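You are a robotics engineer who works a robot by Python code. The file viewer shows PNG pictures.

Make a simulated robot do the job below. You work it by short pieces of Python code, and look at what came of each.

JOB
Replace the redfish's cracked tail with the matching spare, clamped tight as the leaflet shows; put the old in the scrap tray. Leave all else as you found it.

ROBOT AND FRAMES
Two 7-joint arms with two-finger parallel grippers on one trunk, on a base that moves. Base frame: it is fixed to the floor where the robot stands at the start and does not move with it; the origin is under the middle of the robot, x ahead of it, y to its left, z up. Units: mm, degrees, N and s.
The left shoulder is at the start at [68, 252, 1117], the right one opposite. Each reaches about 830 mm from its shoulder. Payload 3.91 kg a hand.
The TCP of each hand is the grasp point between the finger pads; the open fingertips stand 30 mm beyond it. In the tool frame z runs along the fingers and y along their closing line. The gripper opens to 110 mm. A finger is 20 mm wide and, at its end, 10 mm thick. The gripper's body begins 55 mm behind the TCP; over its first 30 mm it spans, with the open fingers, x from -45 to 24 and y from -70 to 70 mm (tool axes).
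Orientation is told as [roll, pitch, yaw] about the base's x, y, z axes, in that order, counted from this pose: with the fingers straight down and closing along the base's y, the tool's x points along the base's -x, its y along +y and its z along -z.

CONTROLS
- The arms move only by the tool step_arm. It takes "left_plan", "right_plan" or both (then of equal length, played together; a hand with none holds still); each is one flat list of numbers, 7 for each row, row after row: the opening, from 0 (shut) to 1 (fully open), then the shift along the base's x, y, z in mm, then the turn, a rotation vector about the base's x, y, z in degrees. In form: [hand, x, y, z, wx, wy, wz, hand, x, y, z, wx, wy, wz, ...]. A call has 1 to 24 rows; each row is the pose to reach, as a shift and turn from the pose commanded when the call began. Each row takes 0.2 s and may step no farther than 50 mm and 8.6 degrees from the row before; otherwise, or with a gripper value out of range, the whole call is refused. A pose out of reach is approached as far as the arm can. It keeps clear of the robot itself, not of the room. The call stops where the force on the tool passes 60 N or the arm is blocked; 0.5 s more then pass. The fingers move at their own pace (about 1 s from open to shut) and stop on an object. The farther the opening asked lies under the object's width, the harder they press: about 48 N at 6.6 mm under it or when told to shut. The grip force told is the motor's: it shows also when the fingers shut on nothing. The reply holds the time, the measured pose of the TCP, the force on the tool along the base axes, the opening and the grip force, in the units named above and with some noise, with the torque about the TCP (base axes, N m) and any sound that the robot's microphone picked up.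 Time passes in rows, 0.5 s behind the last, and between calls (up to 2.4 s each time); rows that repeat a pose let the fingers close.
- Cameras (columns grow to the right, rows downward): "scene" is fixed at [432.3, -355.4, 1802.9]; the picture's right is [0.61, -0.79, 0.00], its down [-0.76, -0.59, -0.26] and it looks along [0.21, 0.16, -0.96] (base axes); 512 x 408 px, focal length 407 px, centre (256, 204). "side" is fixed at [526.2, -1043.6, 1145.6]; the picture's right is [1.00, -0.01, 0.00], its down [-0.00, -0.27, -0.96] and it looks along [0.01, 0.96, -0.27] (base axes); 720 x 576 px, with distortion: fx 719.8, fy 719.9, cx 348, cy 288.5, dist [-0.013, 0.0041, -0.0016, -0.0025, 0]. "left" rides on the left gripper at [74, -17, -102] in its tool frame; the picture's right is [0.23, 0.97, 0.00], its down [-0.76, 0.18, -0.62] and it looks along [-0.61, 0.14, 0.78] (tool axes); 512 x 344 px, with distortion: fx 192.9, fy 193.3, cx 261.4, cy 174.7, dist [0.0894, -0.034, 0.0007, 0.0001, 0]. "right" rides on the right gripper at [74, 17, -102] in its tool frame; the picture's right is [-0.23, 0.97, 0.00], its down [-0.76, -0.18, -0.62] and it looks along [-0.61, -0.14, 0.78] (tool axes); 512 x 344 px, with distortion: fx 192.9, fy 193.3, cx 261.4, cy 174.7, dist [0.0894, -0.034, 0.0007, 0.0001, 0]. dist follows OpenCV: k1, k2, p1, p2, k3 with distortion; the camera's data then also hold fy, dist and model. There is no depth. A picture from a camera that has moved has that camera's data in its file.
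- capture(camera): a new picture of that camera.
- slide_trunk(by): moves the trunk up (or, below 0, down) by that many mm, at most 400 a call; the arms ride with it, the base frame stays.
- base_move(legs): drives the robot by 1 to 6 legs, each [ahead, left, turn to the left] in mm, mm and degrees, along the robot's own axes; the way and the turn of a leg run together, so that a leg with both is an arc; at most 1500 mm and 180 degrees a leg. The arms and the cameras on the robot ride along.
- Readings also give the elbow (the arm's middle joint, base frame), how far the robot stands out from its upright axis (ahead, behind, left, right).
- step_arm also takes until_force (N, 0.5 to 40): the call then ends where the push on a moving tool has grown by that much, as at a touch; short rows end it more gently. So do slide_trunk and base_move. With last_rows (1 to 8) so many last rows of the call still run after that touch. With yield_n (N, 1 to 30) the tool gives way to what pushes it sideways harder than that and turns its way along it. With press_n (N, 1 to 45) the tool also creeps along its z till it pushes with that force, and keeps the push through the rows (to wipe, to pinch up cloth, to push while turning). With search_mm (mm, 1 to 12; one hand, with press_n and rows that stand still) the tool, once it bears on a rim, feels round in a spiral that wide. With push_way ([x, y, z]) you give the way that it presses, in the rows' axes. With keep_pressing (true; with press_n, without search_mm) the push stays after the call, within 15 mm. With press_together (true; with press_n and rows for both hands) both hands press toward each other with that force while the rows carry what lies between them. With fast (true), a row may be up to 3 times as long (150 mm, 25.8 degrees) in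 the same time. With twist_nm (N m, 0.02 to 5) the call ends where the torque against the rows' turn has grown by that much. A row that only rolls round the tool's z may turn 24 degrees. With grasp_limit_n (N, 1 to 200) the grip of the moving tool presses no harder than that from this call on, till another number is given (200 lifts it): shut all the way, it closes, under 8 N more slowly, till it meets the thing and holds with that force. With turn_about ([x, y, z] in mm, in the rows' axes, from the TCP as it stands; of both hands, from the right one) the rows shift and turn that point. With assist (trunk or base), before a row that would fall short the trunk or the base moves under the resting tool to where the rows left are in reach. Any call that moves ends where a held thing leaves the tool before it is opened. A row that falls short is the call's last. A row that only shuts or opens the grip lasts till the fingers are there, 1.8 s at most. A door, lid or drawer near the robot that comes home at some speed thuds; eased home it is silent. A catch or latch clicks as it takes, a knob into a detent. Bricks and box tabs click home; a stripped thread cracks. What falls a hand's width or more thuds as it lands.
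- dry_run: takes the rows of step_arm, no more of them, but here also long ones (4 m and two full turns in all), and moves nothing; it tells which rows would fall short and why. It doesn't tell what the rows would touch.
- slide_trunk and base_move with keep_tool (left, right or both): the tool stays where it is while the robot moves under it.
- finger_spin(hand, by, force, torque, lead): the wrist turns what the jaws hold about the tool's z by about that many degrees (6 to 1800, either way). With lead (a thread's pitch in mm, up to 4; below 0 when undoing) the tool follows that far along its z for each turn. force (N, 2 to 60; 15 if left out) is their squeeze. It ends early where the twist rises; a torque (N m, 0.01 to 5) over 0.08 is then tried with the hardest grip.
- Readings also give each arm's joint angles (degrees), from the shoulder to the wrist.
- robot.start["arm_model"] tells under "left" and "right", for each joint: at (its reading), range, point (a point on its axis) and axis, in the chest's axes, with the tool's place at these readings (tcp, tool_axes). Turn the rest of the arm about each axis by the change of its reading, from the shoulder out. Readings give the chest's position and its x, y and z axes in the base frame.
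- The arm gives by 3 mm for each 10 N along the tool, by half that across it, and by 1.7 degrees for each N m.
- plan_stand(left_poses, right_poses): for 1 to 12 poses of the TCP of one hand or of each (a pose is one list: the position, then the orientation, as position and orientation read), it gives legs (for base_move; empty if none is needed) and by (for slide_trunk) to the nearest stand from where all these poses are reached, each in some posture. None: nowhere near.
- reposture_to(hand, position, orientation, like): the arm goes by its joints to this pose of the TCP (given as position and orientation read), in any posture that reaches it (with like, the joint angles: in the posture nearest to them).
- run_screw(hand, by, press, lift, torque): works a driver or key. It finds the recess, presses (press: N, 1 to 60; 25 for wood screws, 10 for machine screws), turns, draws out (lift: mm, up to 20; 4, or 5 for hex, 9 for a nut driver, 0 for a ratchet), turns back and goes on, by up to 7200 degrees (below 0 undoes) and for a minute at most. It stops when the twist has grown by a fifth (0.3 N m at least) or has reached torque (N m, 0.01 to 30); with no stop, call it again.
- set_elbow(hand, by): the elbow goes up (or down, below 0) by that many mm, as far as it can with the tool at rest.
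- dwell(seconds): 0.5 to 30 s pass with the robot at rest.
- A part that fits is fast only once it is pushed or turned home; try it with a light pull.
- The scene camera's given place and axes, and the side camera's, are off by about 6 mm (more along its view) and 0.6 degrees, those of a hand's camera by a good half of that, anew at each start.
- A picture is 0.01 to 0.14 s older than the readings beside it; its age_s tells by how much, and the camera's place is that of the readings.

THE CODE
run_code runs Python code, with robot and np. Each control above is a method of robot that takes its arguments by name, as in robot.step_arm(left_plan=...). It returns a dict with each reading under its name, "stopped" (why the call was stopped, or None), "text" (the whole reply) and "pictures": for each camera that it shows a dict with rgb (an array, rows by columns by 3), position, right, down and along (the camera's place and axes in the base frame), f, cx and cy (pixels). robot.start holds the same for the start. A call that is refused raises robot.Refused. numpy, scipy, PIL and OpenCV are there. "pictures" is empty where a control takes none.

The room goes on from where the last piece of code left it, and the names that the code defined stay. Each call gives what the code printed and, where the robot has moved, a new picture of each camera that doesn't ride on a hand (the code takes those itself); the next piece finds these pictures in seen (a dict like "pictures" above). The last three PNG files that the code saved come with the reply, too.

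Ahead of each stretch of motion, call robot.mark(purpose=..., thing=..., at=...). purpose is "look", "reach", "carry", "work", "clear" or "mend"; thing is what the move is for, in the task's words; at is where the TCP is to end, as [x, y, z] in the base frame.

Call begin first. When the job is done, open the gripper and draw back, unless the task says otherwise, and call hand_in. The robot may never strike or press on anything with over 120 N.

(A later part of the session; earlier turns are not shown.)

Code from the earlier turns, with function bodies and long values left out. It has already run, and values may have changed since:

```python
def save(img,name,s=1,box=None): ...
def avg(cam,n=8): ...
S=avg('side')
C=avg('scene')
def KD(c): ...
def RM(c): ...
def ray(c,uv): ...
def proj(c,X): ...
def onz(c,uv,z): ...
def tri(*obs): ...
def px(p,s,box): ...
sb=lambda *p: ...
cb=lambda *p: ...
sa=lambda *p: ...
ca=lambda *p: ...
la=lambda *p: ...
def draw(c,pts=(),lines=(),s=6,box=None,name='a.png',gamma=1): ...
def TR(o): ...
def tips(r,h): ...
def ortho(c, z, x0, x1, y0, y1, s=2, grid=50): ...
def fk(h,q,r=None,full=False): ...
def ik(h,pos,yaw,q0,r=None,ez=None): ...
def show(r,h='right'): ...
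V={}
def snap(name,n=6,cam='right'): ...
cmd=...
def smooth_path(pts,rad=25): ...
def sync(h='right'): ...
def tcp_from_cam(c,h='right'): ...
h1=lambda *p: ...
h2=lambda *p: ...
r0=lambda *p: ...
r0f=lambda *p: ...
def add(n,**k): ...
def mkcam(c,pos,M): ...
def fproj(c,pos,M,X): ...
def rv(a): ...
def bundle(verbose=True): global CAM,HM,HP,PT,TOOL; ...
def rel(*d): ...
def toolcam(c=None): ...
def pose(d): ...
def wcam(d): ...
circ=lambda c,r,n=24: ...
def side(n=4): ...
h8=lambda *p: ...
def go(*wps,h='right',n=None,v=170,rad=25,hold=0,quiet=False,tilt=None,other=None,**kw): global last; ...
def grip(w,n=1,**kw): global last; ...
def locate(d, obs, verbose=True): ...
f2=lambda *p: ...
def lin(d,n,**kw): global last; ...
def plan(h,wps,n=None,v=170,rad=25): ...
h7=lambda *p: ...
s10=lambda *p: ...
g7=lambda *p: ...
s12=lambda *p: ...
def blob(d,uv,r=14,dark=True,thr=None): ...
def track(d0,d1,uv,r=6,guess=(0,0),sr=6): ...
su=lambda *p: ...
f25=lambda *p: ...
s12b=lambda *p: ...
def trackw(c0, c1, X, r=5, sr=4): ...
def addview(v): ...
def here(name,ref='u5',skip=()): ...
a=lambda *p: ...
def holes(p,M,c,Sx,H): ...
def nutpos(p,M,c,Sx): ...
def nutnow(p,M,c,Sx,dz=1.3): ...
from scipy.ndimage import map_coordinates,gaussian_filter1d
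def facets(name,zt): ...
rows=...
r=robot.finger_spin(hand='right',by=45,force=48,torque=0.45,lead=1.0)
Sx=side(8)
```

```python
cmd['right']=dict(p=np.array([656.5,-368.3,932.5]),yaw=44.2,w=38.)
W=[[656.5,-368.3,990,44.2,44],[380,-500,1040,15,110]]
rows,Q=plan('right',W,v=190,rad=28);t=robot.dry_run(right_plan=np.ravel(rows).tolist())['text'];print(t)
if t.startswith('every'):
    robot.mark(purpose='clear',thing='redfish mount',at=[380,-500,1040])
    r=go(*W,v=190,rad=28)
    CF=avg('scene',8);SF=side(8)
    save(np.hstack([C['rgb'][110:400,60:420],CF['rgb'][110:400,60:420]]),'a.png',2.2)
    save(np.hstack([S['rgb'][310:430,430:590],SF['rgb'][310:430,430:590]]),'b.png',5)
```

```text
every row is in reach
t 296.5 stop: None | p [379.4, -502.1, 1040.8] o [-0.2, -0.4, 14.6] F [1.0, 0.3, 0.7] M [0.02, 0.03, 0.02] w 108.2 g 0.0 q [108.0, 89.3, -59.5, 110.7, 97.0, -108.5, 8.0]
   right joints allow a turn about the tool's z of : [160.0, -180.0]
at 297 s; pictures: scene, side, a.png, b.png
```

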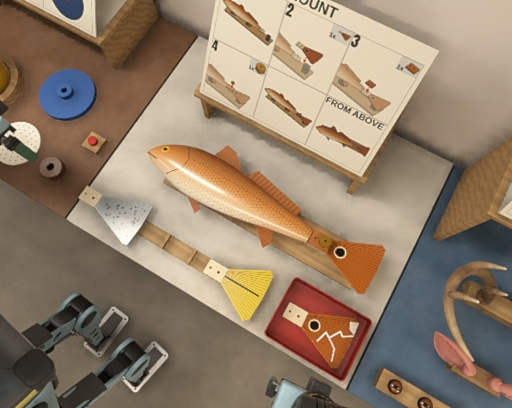

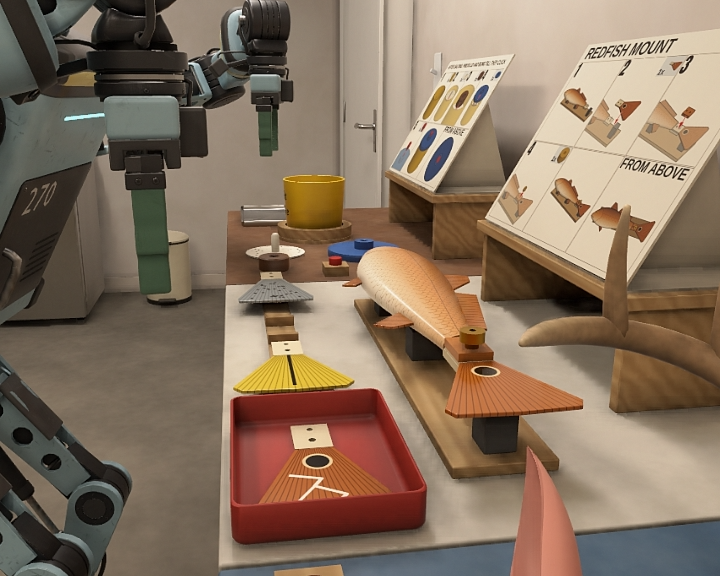

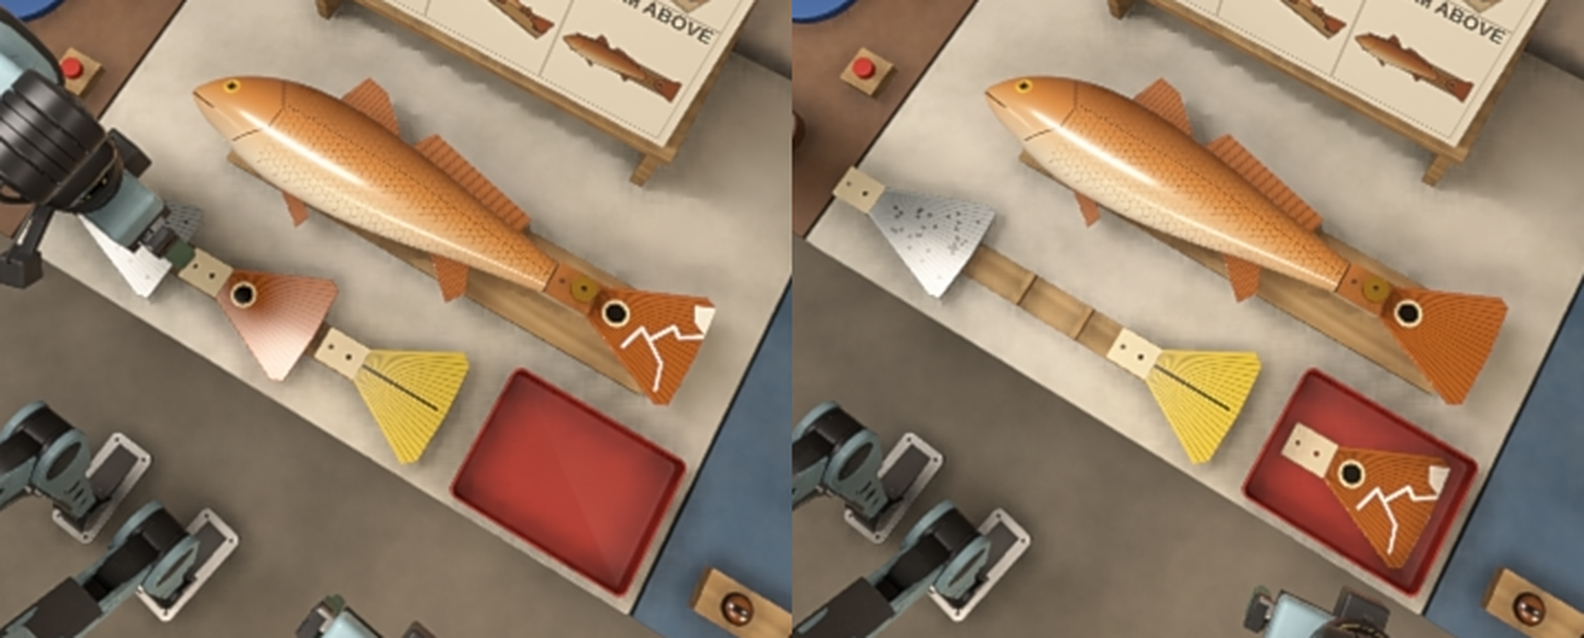

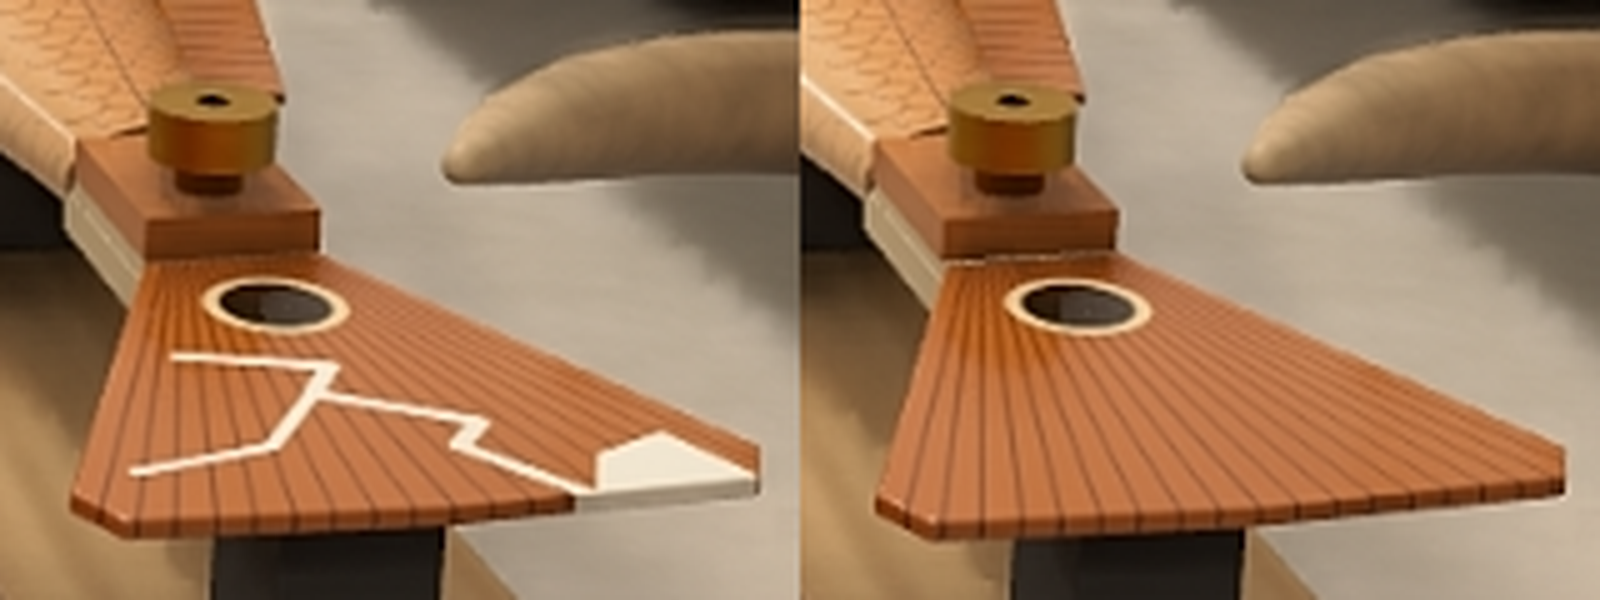

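Request:
hand_in()

```text
Handed in.
```

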